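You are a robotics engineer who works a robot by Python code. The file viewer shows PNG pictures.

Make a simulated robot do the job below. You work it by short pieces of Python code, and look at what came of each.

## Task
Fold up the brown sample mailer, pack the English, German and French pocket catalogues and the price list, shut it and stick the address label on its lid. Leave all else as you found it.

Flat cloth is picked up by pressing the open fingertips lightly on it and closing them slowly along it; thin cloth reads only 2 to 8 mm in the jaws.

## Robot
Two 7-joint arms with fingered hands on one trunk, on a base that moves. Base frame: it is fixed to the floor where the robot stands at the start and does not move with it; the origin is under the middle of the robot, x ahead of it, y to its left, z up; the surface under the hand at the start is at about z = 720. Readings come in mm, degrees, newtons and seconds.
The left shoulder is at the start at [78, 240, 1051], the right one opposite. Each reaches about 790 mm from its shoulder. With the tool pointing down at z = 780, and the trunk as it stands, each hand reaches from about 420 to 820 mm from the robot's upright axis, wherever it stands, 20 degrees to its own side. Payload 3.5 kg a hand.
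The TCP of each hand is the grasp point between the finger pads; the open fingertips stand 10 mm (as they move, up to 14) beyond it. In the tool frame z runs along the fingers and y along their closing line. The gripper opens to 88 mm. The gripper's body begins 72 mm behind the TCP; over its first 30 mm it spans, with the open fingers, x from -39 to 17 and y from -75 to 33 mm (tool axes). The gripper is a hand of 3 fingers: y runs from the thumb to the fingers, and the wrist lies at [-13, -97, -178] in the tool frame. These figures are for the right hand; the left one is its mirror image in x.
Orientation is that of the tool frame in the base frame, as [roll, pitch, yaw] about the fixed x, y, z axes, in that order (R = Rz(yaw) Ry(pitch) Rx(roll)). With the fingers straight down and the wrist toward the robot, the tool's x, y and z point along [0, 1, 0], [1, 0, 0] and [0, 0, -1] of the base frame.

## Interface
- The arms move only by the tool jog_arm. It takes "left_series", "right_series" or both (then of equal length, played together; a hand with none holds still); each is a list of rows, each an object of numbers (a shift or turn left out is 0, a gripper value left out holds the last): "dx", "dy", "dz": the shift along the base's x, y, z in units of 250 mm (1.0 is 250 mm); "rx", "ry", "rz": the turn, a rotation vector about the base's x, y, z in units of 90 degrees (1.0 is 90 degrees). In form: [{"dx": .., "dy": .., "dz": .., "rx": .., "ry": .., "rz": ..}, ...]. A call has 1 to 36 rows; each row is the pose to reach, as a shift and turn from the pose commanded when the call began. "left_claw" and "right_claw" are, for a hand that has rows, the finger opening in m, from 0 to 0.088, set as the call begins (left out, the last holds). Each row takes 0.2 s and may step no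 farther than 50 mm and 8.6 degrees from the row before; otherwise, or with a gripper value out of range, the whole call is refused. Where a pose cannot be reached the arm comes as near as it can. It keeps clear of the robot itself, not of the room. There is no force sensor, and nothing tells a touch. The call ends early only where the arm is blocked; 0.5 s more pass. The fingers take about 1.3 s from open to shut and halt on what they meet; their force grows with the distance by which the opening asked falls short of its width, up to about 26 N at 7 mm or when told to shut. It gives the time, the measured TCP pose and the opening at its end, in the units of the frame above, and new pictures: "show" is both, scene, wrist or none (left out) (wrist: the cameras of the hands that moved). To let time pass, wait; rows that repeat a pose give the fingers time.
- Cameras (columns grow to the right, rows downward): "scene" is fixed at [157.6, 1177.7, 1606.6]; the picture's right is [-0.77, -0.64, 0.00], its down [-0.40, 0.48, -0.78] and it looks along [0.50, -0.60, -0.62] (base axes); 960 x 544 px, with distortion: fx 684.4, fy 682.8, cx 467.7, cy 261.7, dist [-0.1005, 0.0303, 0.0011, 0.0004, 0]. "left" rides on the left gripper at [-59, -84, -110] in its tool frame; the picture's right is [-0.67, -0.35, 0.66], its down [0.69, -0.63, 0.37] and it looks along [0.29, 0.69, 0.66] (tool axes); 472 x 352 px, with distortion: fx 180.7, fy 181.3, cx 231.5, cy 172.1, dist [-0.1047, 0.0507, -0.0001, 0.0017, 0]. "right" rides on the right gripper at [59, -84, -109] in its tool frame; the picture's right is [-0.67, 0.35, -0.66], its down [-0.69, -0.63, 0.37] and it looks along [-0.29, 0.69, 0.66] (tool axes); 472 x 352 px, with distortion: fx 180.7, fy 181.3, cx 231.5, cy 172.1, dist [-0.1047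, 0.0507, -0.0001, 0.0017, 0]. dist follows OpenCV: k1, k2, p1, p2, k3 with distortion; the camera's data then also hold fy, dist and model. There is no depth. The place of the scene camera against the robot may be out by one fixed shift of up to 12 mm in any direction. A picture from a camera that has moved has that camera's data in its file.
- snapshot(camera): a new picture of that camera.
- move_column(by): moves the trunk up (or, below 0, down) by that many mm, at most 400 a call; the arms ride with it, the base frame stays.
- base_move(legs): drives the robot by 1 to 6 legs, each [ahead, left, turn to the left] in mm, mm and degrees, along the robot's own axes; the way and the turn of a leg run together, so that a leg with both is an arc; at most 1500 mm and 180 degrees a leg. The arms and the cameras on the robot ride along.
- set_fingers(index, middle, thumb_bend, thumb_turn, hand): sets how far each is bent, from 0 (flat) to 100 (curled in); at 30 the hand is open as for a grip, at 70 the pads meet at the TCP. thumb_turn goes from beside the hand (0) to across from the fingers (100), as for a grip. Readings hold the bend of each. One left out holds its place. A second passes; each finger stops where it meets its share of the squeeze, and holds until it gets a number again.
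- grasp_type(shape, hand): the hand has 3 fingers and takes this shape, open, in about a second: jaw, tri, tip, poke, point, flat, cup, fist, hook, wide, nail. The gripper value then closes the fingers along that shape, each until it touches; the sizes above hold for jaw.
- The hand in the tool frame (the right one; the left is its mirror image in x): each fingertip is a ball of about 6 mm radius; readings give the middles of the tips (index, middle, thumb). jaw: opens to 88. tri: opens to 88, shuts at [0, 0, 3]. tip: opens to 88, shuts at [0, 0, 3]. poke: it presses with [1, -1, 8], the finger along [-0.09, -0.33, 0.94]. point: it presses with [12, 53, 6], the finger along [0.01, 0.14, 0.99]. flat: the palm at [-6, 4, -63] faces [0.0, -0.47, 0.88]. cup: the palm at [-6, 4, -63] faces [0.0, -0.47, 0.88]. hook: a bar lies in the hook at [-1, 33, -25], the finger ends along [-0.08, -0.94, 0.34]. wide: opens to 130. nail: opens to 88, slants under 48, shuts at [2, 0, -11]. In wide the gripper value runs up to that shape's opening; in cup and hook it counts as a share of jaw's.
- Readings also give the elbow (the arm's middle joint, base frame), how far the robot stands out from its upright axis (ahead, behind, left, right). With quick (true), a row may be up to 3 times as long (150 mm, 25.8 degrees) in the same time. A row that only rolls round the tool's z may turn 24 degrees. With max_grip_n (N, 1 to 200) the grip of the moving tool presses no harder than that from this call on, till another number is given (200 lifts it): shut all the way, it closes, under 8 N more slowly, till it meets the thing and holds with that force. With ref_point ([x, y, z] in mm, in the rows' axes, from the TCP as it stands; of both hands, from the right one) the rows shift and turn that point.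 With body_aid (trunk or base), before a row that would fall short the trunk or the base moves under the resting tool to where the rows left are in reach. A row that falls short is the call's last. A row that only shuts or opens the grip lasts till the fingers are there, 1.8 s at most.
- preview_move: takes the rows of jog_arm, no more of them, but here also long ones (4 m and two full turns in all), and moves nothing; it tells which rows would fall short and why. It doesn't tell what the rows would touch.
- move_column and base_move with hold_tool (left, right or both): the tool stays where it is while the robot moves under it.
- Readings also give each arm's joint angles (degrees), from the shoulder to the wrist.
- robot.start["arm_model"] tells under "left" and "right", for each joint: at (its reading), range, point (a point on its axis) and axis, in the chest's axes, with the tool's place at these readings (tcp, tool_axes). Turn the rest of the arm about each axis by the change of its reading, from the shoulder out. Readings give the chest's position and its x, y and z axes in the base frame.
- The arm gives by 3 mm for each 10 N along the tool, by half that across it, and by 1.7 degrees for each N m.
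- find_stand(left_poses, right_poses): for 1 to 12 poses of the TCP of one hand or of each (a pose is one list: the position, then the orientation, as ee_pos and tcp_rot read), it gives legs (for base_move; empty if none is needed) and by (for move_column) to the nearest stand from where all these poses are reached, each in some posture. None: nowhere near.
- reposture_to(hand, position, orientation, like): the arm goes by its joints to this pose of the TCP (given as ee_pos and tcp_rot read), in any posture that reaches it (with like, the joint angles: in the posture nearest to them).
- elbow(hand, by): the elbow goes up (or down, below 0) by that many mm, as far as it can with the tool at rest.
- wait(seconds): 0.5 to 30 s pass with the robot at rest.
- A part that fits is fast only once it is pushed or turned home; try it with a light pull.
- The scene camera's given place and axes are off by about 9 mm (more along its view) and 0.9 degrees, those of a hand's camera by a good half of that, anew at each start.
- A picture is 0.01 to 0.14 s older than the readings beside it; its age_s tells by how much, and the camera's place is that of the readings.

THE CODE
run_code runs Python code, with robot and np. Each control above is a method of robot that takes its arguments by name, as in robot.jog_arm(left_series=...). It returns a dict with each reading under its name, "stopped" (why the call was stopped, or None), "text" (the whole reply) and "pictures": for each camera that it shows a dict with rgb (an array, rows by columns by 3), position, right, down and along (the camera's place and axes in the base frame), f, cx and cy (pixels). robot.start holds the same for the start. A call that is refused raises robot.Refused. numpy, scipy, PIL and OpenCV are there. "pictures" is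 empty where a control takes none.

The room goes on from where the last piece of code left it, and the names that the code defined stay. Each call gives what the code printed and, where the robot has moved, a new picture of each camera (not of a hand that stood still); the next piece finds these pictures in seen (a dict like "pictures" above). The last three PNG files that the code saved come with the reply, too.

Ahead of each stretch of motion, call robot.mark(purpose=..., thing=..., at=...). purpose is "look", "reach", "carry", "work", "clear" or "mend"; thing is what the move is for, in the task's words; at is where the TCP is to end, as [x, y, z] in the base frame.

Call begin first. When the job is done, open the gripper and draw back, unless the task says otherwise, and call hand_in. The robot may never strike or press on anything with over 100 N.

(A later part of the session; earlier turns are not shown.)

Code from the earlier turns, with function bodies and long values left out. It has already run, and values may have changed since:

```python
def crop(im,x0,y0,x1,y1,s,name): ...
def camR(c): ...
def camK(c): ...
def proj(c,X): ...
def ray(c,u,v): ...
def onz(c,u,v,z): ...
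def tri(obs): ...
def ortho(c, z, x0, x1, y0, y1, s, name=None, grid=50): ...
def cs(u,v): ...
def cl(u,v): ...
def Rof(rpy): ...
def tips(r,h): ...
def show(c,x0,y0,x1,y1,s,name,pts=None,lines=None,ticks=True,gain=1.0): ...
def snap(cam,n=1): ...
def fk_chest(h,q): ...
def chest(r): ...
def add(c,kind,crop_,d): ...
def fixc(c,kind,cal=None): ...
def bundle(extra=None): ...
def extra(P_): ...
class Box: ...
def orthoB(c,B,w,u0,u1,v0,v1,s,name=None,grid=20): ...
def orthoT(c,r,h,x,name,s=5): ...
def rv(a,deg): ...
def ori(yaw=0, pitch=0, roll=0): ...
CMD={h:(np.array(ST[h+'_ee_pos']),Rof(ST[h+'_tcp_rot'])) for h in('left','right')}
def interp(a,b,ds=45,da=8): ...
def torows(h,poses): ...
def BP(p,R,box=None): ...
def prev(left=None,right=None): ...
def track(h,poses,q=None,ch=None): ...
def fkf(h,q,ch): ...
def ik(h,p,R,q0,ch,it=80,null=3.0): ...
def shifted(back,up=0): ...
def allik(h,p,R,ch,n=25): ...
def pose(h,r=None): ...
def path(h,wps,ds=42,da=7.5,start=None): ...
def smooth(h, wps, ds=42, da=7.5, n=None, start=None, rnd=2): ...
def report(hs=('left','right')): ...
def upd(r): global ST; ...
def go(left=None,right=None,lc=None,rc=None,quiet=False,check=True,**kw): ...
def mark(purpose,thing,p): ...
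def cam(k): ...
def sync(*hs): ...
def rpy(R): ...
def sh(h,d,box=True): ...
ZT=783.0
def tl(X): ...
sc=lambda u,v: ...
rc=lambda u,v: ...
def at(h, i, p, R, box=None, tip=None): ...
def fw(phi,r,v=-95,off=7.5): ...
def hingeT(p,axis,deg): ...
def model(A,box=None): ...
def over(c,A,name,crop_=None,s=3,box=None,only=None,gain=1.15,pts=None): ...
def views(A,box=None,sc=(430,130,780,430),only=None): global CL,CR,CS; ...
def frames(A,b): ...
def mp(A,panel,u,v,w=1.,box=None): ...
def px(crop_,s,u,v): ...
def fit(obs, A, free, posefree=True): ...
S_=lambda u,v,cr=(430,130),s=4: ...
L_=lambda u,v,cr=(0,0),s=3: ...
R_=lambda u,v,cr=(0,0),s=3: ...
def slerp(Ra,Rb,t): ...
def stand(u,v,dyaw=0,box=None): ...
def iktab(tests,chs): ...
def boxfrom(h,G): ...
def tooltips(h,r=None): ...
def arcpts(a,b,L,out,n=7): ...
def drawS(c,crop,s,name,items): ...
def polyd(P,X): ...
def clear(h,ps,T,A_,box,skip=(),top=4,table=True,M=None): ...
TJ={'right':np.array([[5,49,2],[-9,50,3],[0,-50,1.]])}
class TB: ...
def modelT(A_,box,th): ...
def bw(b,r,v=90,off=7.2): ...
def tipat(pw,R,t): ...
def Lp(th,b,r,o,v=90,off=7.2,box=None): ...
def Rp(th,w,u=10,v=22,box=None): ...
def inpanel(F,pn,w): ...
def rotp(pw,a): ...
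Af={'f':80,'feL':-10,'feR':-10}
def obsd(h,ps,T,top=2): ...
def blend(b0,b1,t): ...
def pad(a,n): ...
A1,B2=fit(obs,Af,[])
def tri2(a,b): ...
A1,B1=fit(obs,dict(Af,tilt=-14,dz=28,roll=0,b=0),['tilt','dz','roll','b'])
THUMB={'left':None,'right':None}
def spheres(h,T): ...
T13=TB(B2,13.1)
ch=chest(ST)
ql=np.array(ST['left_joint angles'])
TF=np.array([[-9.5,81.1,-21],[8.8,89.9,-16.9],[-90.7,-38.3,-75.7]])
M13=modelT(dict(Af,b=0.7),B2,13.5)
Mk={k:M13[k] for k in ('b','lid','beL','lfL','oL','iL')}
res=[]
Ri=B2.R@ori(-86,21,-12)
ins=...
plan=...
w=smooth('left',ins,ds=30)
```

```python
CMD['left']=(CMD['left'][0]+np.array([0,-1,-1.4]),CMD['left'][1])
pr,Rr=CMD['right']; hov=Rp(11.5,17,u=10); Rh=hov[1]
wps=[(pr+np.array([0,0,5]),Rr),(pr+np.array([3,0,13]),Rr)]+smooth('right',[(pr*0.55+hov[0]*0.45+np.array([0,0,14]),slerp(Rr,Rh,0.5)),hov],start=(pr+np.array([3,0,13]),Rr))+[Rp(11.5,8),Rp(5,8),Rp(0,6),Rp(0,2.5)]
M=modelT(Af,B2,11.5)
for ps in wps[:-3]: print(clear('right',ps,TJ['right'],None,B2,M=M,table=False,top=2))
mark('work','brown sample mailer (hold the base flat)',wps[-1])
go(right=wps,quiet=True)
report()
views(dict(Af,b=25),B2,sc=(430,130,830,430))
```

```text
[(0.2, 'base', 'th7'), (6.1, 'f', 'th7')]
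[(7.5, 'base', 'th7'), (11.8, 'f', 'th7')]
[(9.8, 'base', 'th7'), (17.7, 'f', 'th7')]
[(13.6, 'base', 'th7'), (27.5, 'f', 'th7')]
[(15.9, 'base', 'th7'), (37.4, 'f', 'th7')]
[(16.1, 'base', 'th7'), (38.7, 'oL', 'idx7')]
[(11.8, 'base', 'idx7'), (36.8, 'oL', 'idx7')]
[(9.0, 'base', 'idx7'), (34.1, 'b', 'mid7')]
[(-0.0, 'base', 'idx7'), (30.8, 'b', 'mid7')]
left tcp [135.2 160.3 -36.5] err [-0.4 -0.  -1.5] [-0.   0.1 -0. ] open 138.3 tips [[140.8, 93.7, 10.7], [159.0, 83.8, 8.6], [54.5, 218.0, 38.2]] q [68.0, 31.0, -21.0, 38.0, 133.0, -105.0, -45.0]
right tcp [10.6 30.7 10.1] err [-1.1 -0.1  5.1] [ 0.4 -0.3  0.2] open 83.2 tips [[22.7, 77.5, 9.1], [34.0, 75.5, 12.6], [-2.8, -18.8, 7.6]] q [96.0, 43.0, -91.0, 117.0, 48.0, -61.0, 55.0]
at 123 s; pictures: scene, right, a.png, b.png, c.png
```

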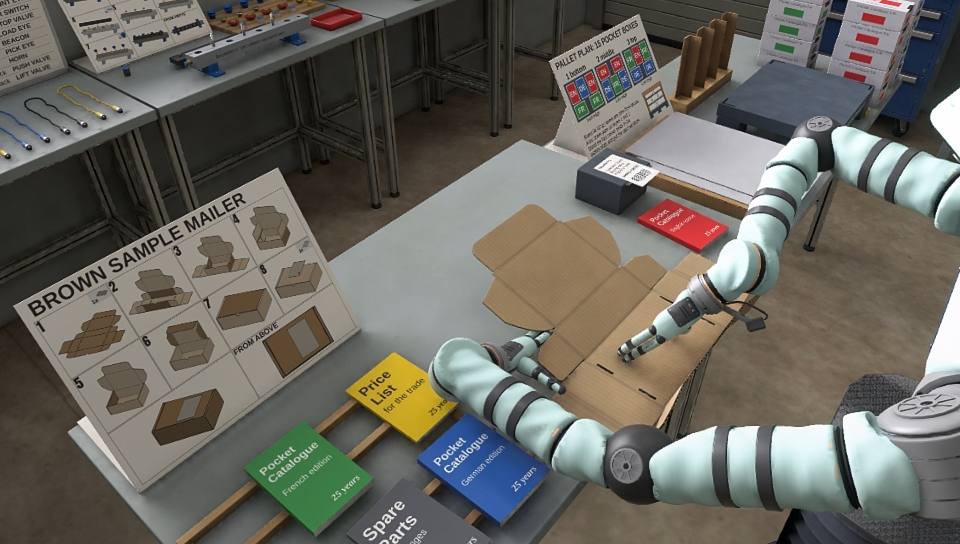

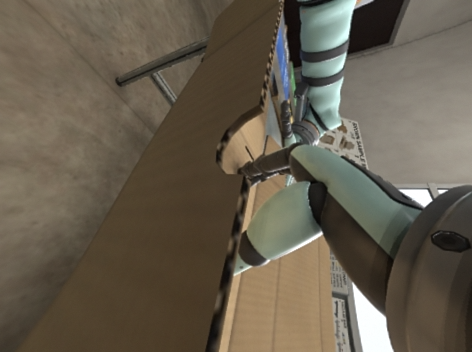

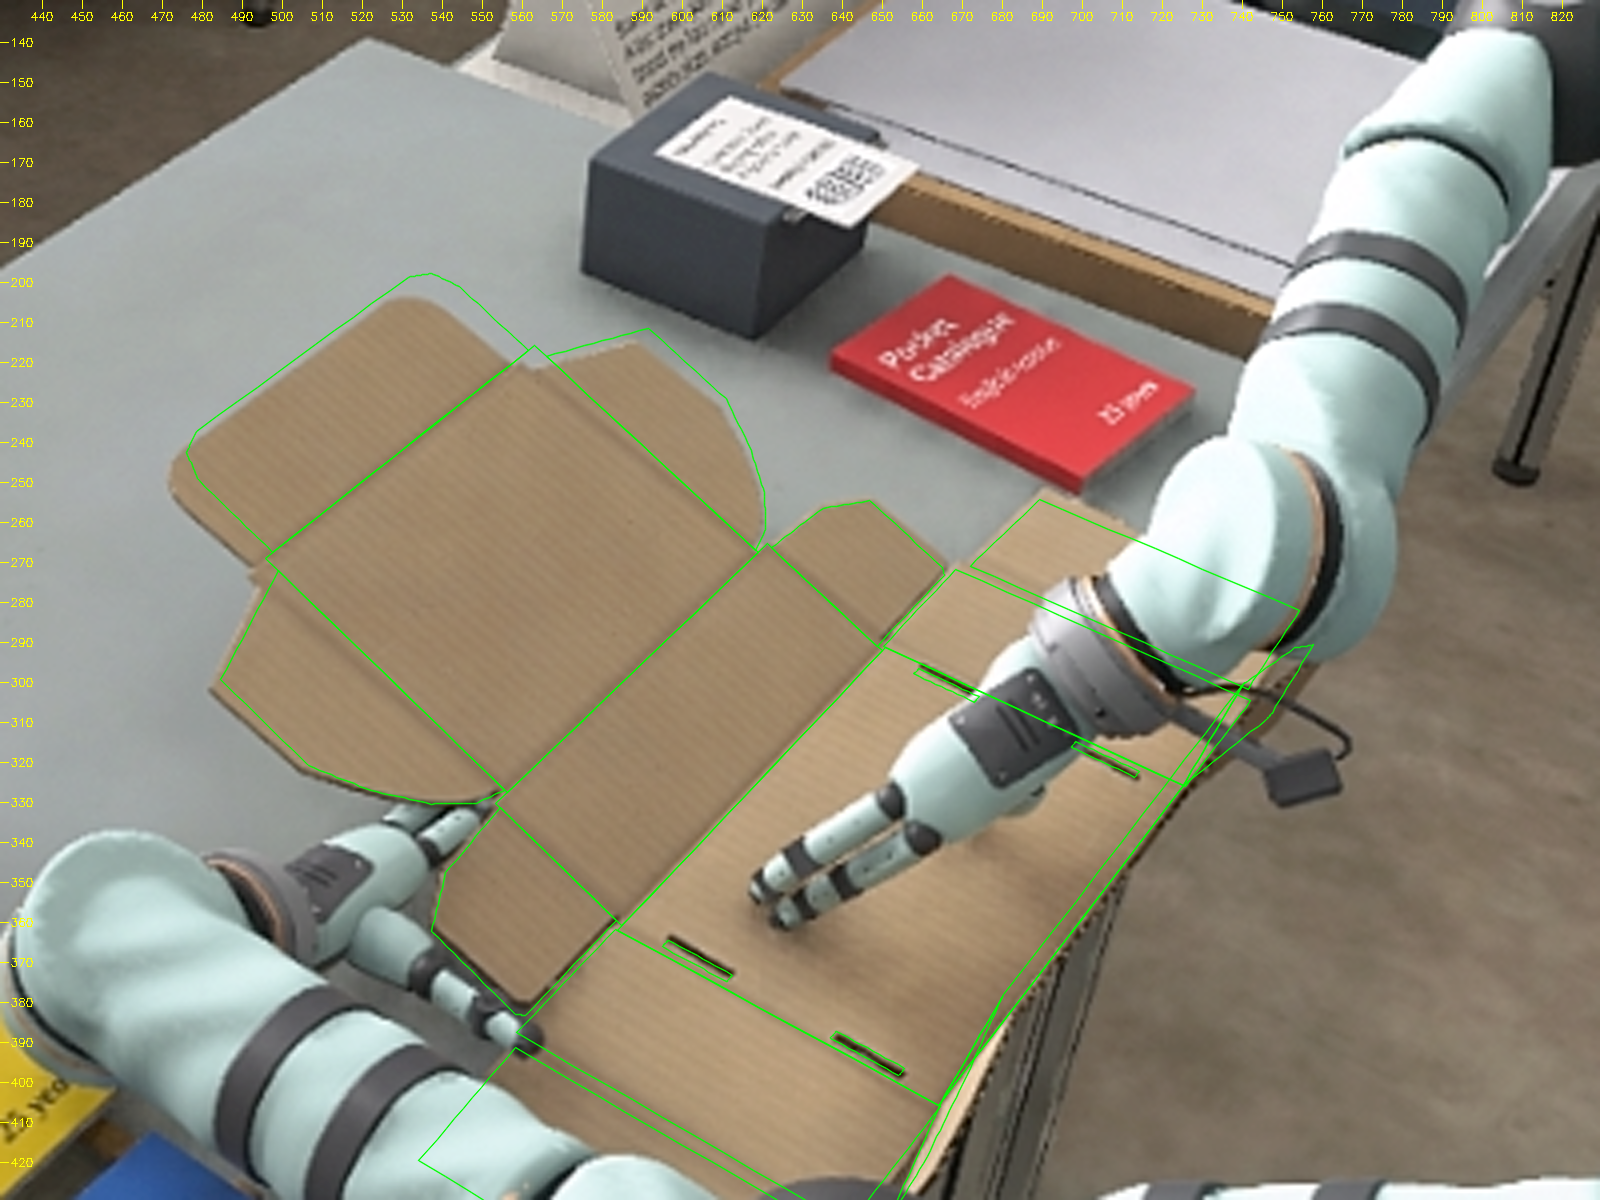

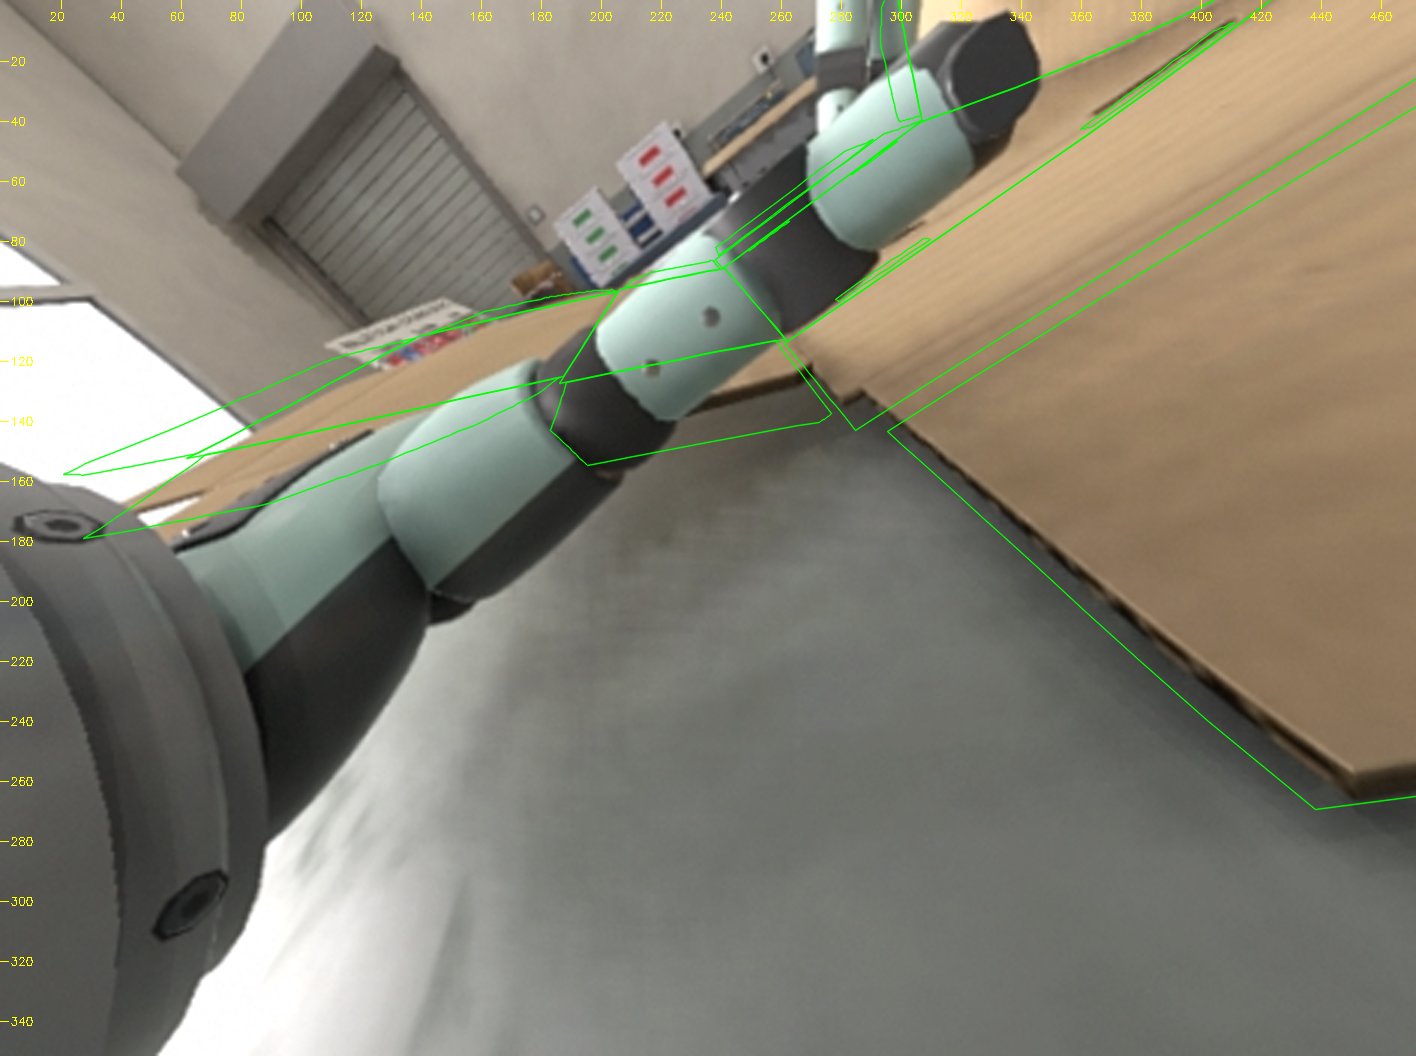

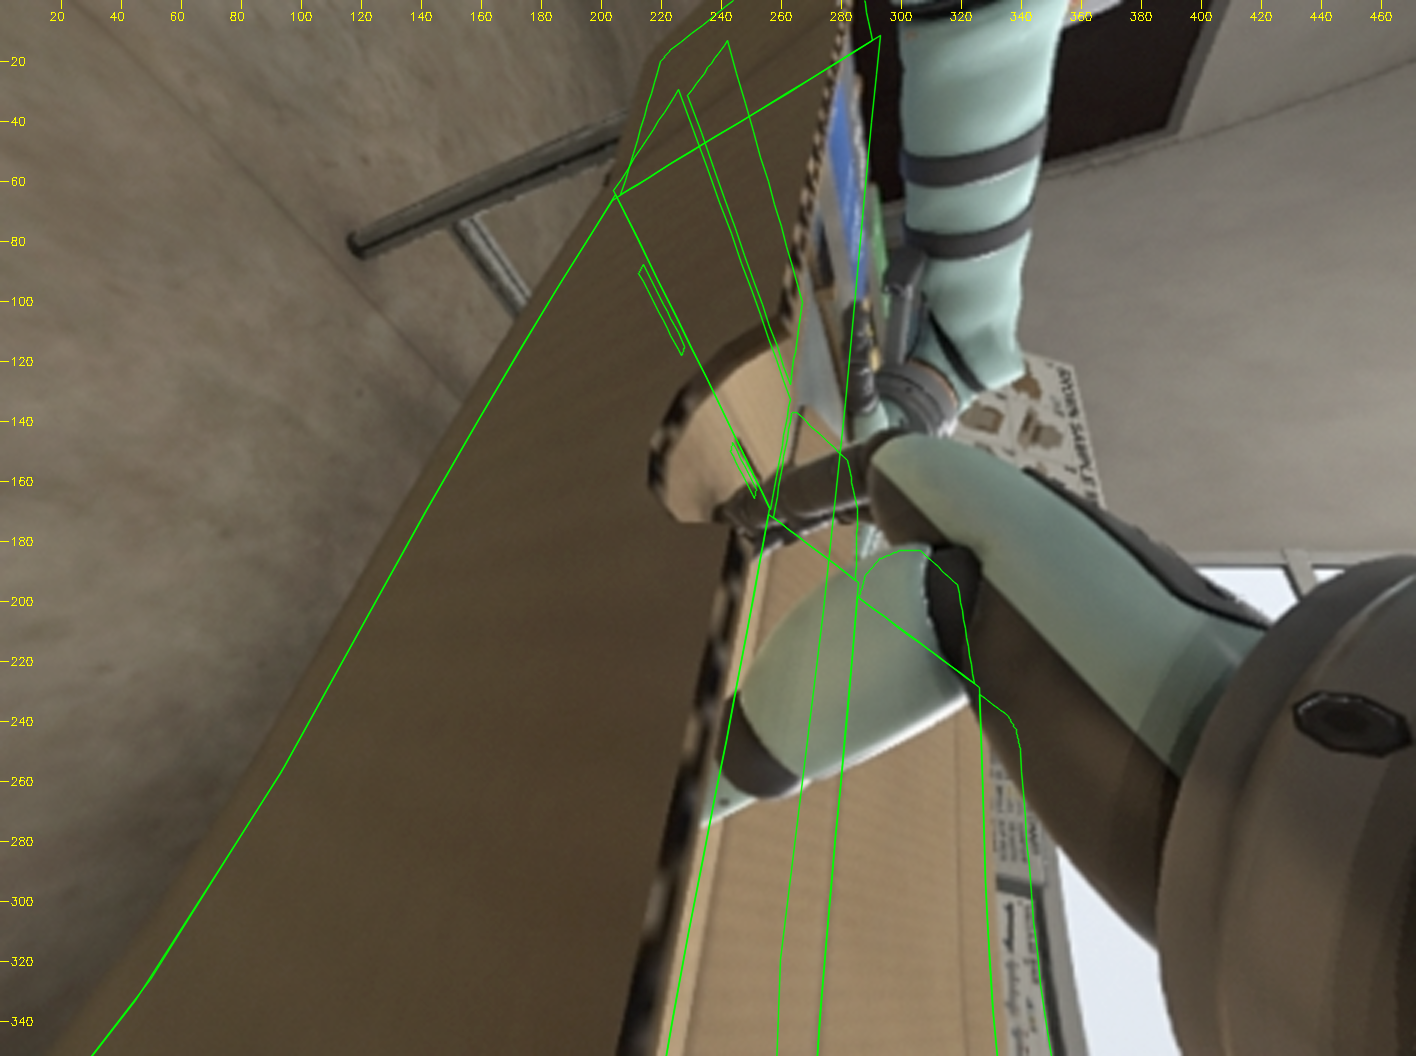

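```python
def Lb(b):
    bs=[x[1] for x in plan]; f=lambda k:np.interp(b,bs,k)
    return Lp(0,b,f([x[2] for x in plan]),[f([x[3][i] for x in plan]) for i in range(3)],f([x[4] for x in plan]),f([x[5] for x in plan]))
wl=[CMD['left']]+[Lb(b) for b in (29,36,45,55,65,75,84)]
wr=pad([Rp(0,0.5)],len(wl))
mark('work','brown sample mailer (fold up the back wall)',wl[-1])
go(left=wl,right=wr,quiet=True)
report()
views(dict(Af,b=84),B2,sc=(430,130,830,430))
```

```text
left tcp [ 85.9 158.    9.3] err [-2.1  0.9  0.7] [ 0.  -0.   0.7] open 139.3 tips [[87.9, 95.1, 61.5], [103.1, 84.0, 60.9], [10.8, 228.8, 78.4]] q [59.0, 38.0, -21.0, 62.0, 143.0, -107.0, -34.0]
right tcp [11.3 32.   8.2] err [-0.4  1.2  5.2] [ 0.4 -0.5  0.2] open 86.1 tips [[21.9, 78.0, 5.8], [34.8, 76.8, 10.8], [-2.9, -17.6, 5.9]] q [96.0, 42.0, -91.0, 117.0, 48.0, -61.0, 55.0]
at 125 s; pictures: scene, right, left, a.png, b.png, c.png
```

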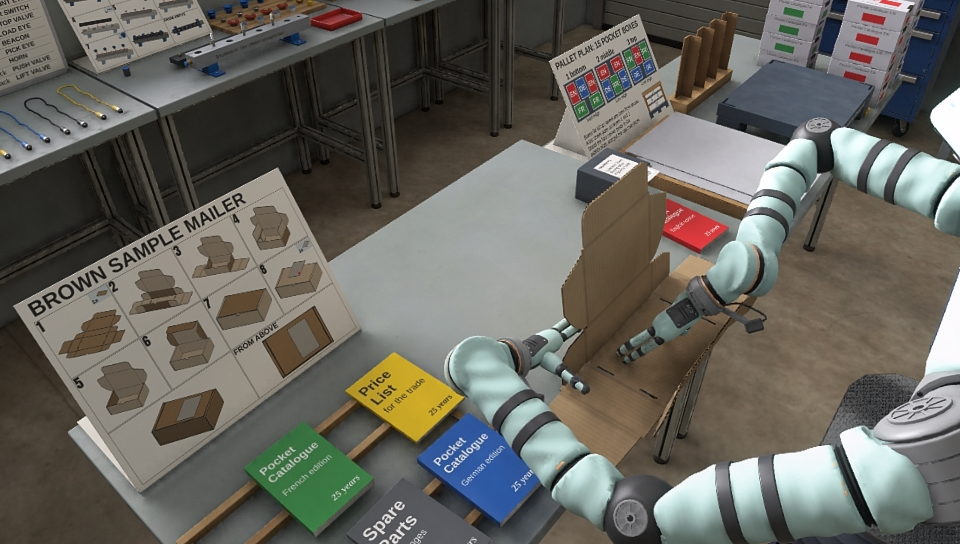

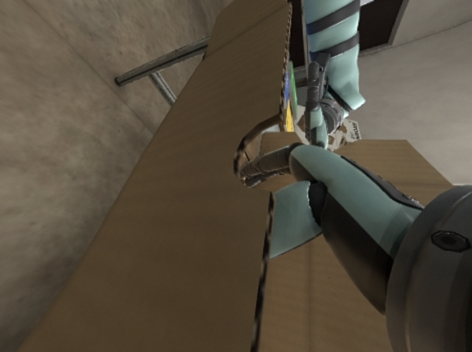

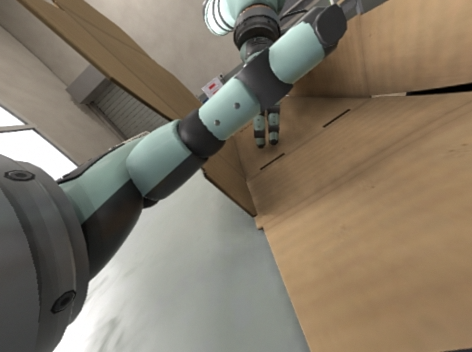

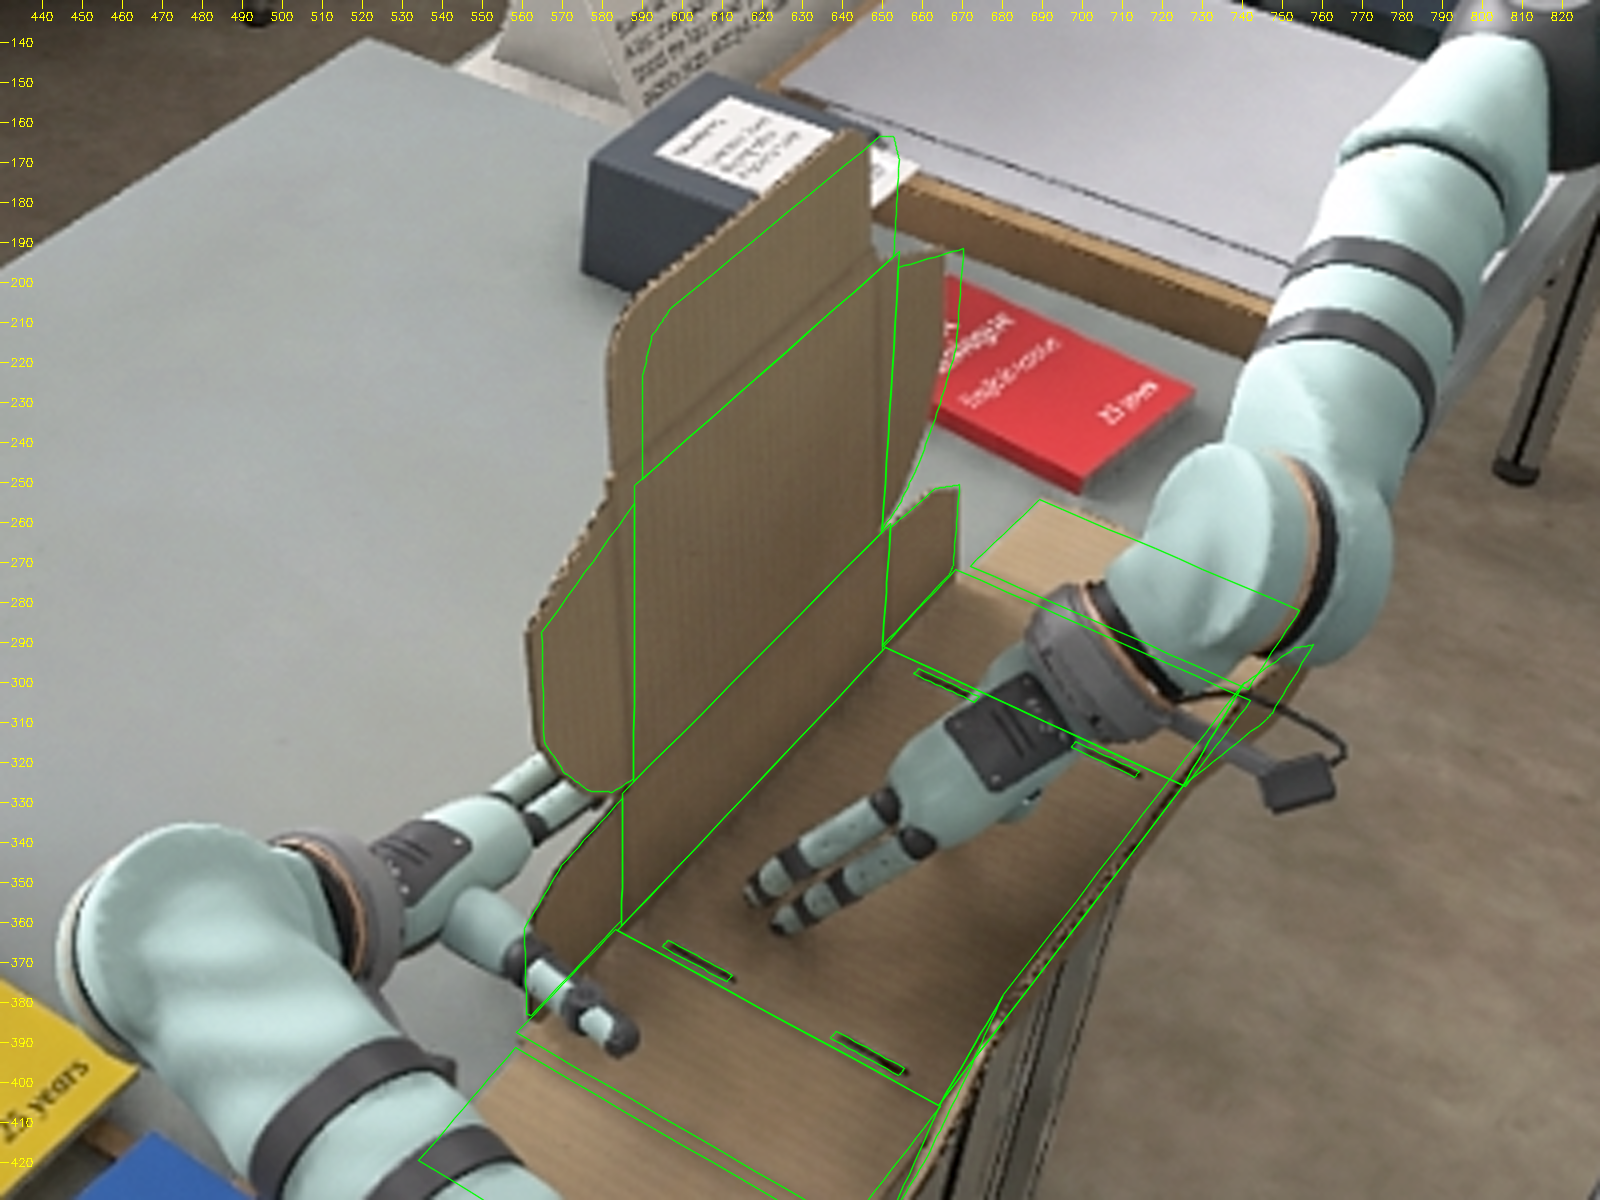

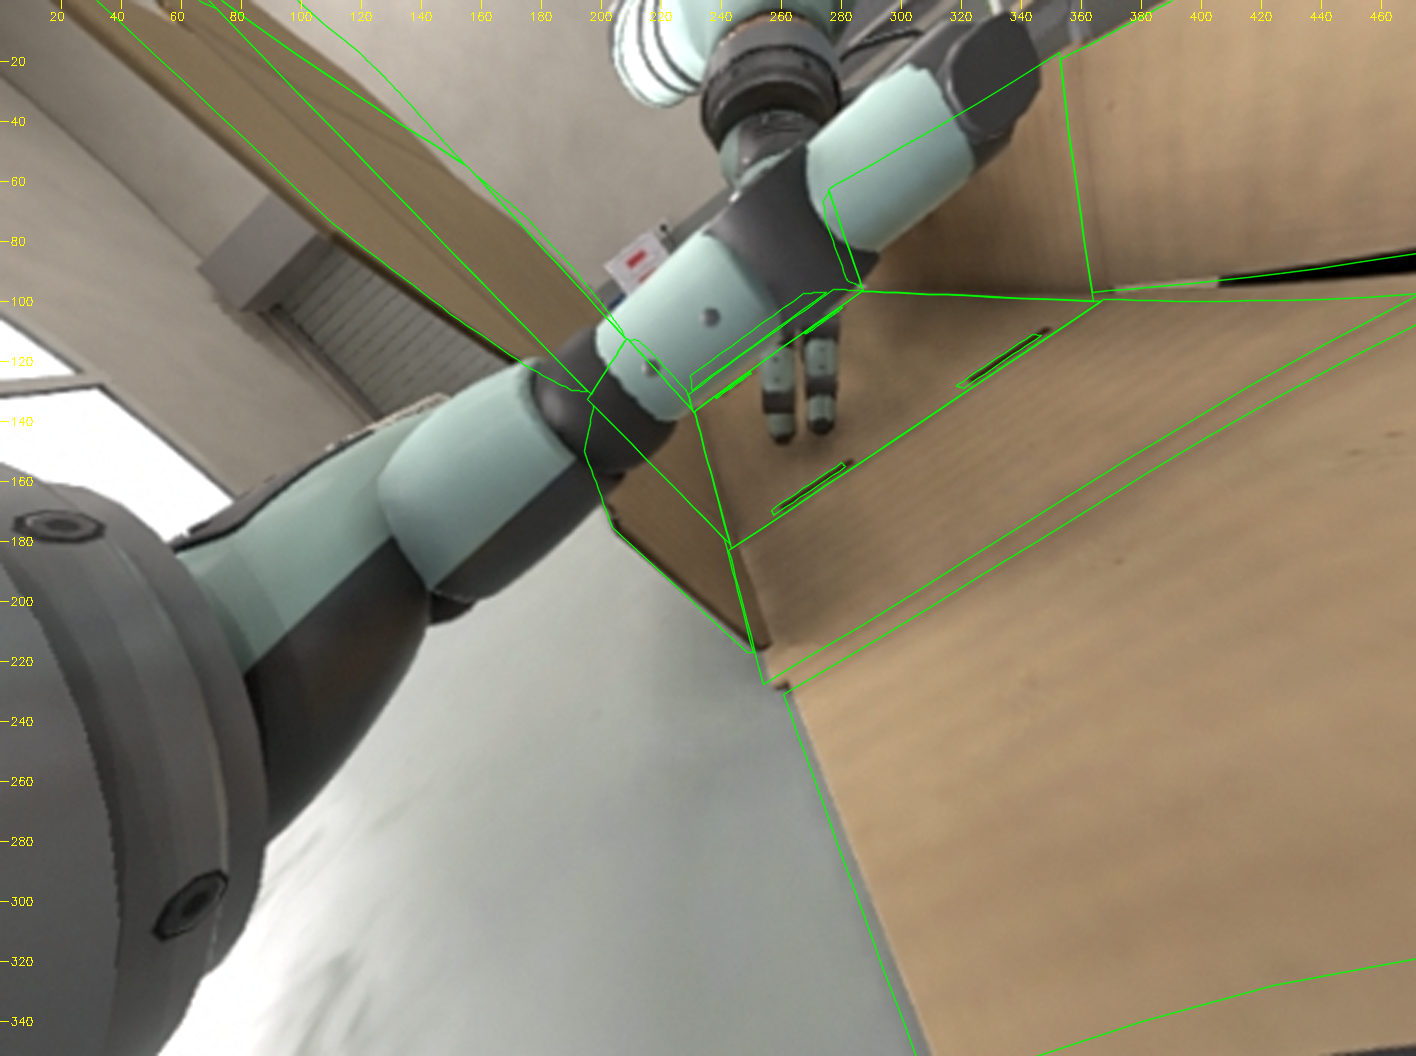

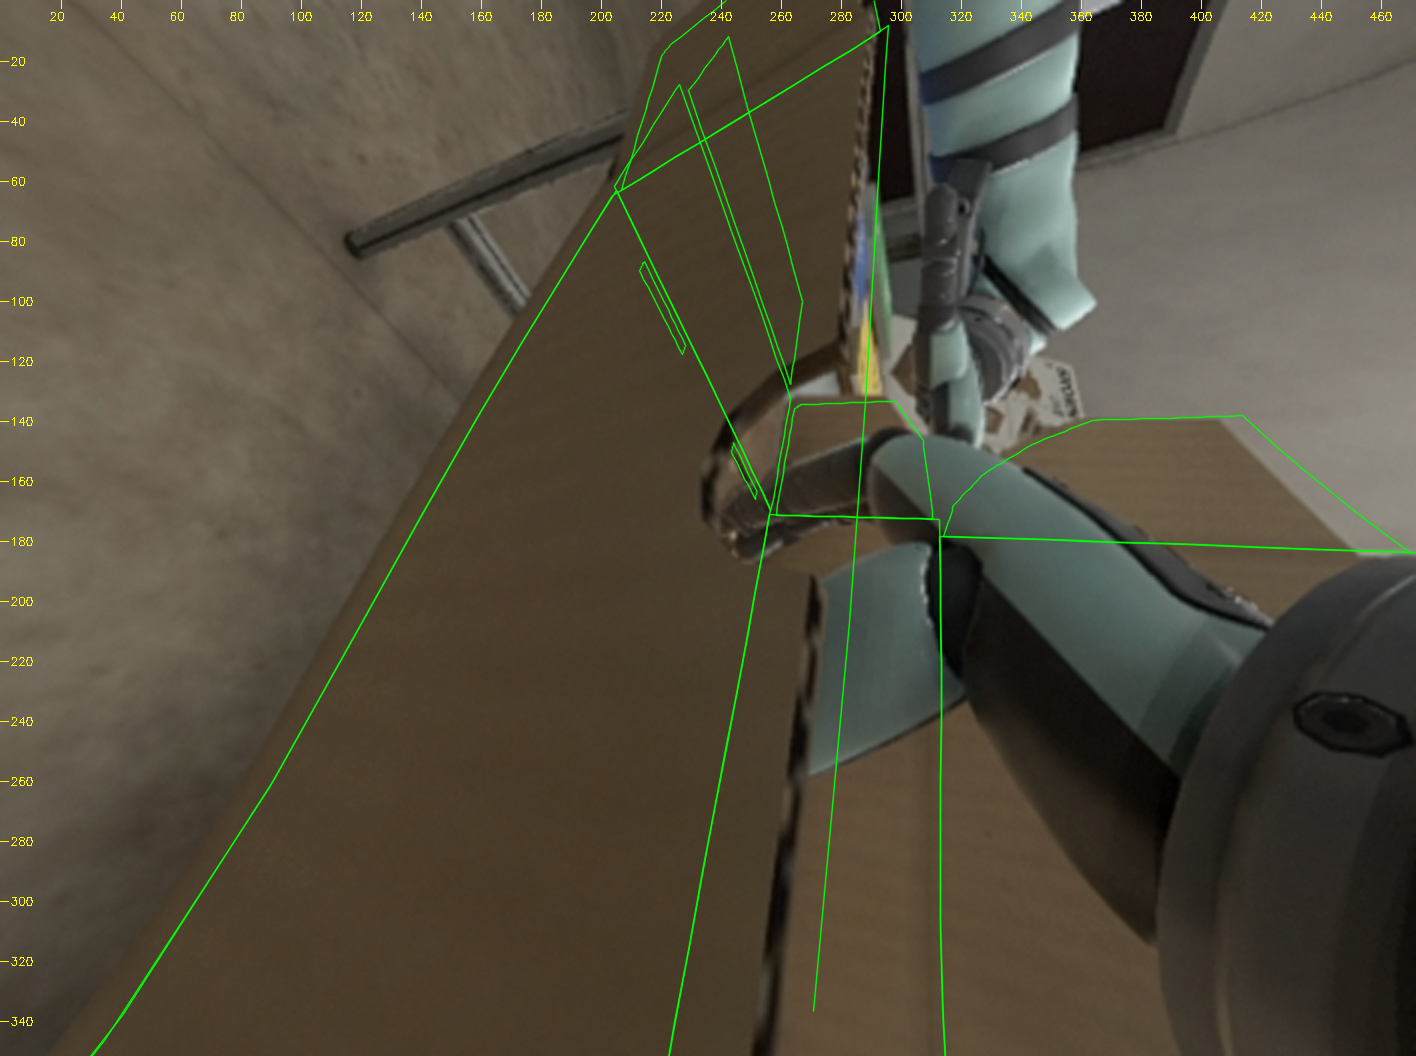

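```python
B2=Box(433.7,375.6,-0.2,ZT)
Rh=CMD['right'][1]; p0=Rp(0,0.5)[0]
out=[(p0+B2.R@np.array(d),Rh) for d in [(0,0,5),(-3,-3,14),(-10,-25,22),(-12,-70,24),(-12,-115,24),(-12,-160,24),(-12,-205,24),(-10,-245,24),(-8,-268,24)]]
for ps in out: print(B2.L(ps[0]).round(),clear('right',ps,TJ['right'],dict(Af,b=120),B2,skip=('base',),table=False,top=3),obsd('right',ps,TJ['right'],1))
print(clear('right',out[-1],TJ['right'],dict(Af,b=147),B2,top=3))
print(prev(right=out))
```

```text
[10. 22.  8.] [(5.9, 'tuck', 'wrist'), (8.6, 'lid', 'wrist'), (15.7, 'b', 'mid3')] [(228.1, 'bar', 'mid5')]
[ 7. 19. 17.] [(4.0, 'tuck', 'wrist'), (10.5, 'lid', 'wrist'), (14.0, 'b', 'mid4')] [(231.9, 'bar', 'mid5')]
[-0. -3. 25.] [(6.1, 'tuck', 'wrist'), (13.4, 'lid', 'fl2'), (17.0, 'b', 'mid5')] [(213.8, 'english', 'th7')]
[ -2. -48.  27.] [(14.3, 'lid', 'fl2'), (14.9, 'lfR', 'fl2'), (15.0, 'tuck', 'fl2')] [(171.4, 'english', 'th7')]
[ -2. -93.  27.] [(16.6, 'lid', 'mid3'), (16.6, 'oR', 'th7'), (17.8, 'b', 'mid5')] [(129.6, 'english', 'th7')]
[  -2. -138.   27.] [(16.6, 'iR', 'th7'), (16.6, 'lid', 'mid3'), (17.4, 'oR', 'th7')] [(90.9, 'english', 'th7')]
[  -2. -183.   27.] [(16.5, 'oR', 'idx7'), (16.6, 'iR', 'th7'), (16.6, 'lfR', 'mid3')] [(60.6, 'english', 'th7')]
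[  -0. -223.   27.] [(16.5, 'oR', 'idx7'), (18.6, 'beR', 'mid6'), (18.9, 'iR', 'idx7')] [(50.1, 'english', 'th7')]
[   2. -246.   27.] [(16.5, 'iR', 'idx7'), (22.9, 'oR', 'idx7'), (26.0, 'beR', 'mid6')] [(48.3, 'english', 'th7')]
[(16.5, 'iR', 'idx7'), (18.5, 'table', 'idx7'), (19.0, 'beR', 'mid6')]
every row is in reach
right fingertips at the last pose, as now bent (base frame): [[445.0, 175.0, 805.0], [458.0, 174.0, 811.0], [419.0, 79.0, 806.0]]
at 125 s; pictures: scene
```

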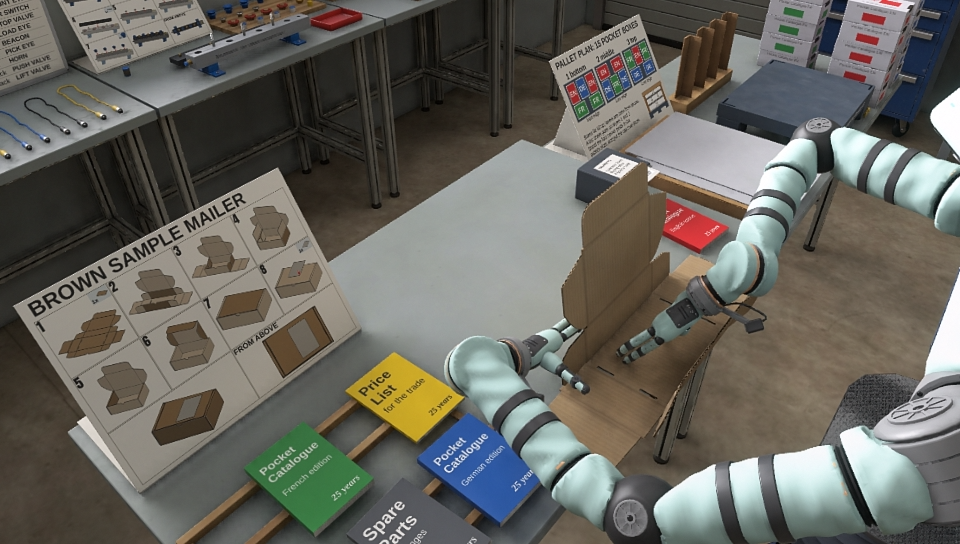

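```python
plan=[(0,70,65,(-91,28,-15),85,8),(0,85,64,(-93,26,-12),85,7.2),(0,100,64,(-94,21,-8),85,6.5),(0,115,62,(-94,14,-4),85,6),(0,124,59,(-94,9,-2),85,6),(0,135,56.5,(-94,5,0),85,6),(0,147,54,(-94,2,0),85,6)]
wl=[Lb(b) for b in (92,101,110,117,122,124)]
mark('work','brown sample mailer (fold up the back wall)',wl[-1])
go(left=wl,quiet=True)
report()
views(dict(Af,b=124),B2,sc=(480,150,880,450))
```

```text
left tcp [ 55.3 171.8  20.6] err [-2.6  2.4  1.1] [-0.5 -0.2  0.2] open 140.0 tips [[43.9, 95.3, 56.1], [59.1, 85.4, 51.8], [-29.5, 228.1, 91.8]] q [55.0, 46.0, -23.0, 85.0, 130.0, -103.0, -28.0]
right tcp [11.  32.3  8.6] err [-0.7  1.5  5.6] [ 0.3 -0.4  0.2] open 79.6 tips [[21.8, 77.7, 5.8], [34.4, 77.1, 11.1], [-3.1, -15.3, 6.0]] q [96.0, 42.0, -91.0, 117.0, 48.0, -61.0, 55.0]
at 128 s; pictures: scene, right, left, a.png, b.png, c.png
```

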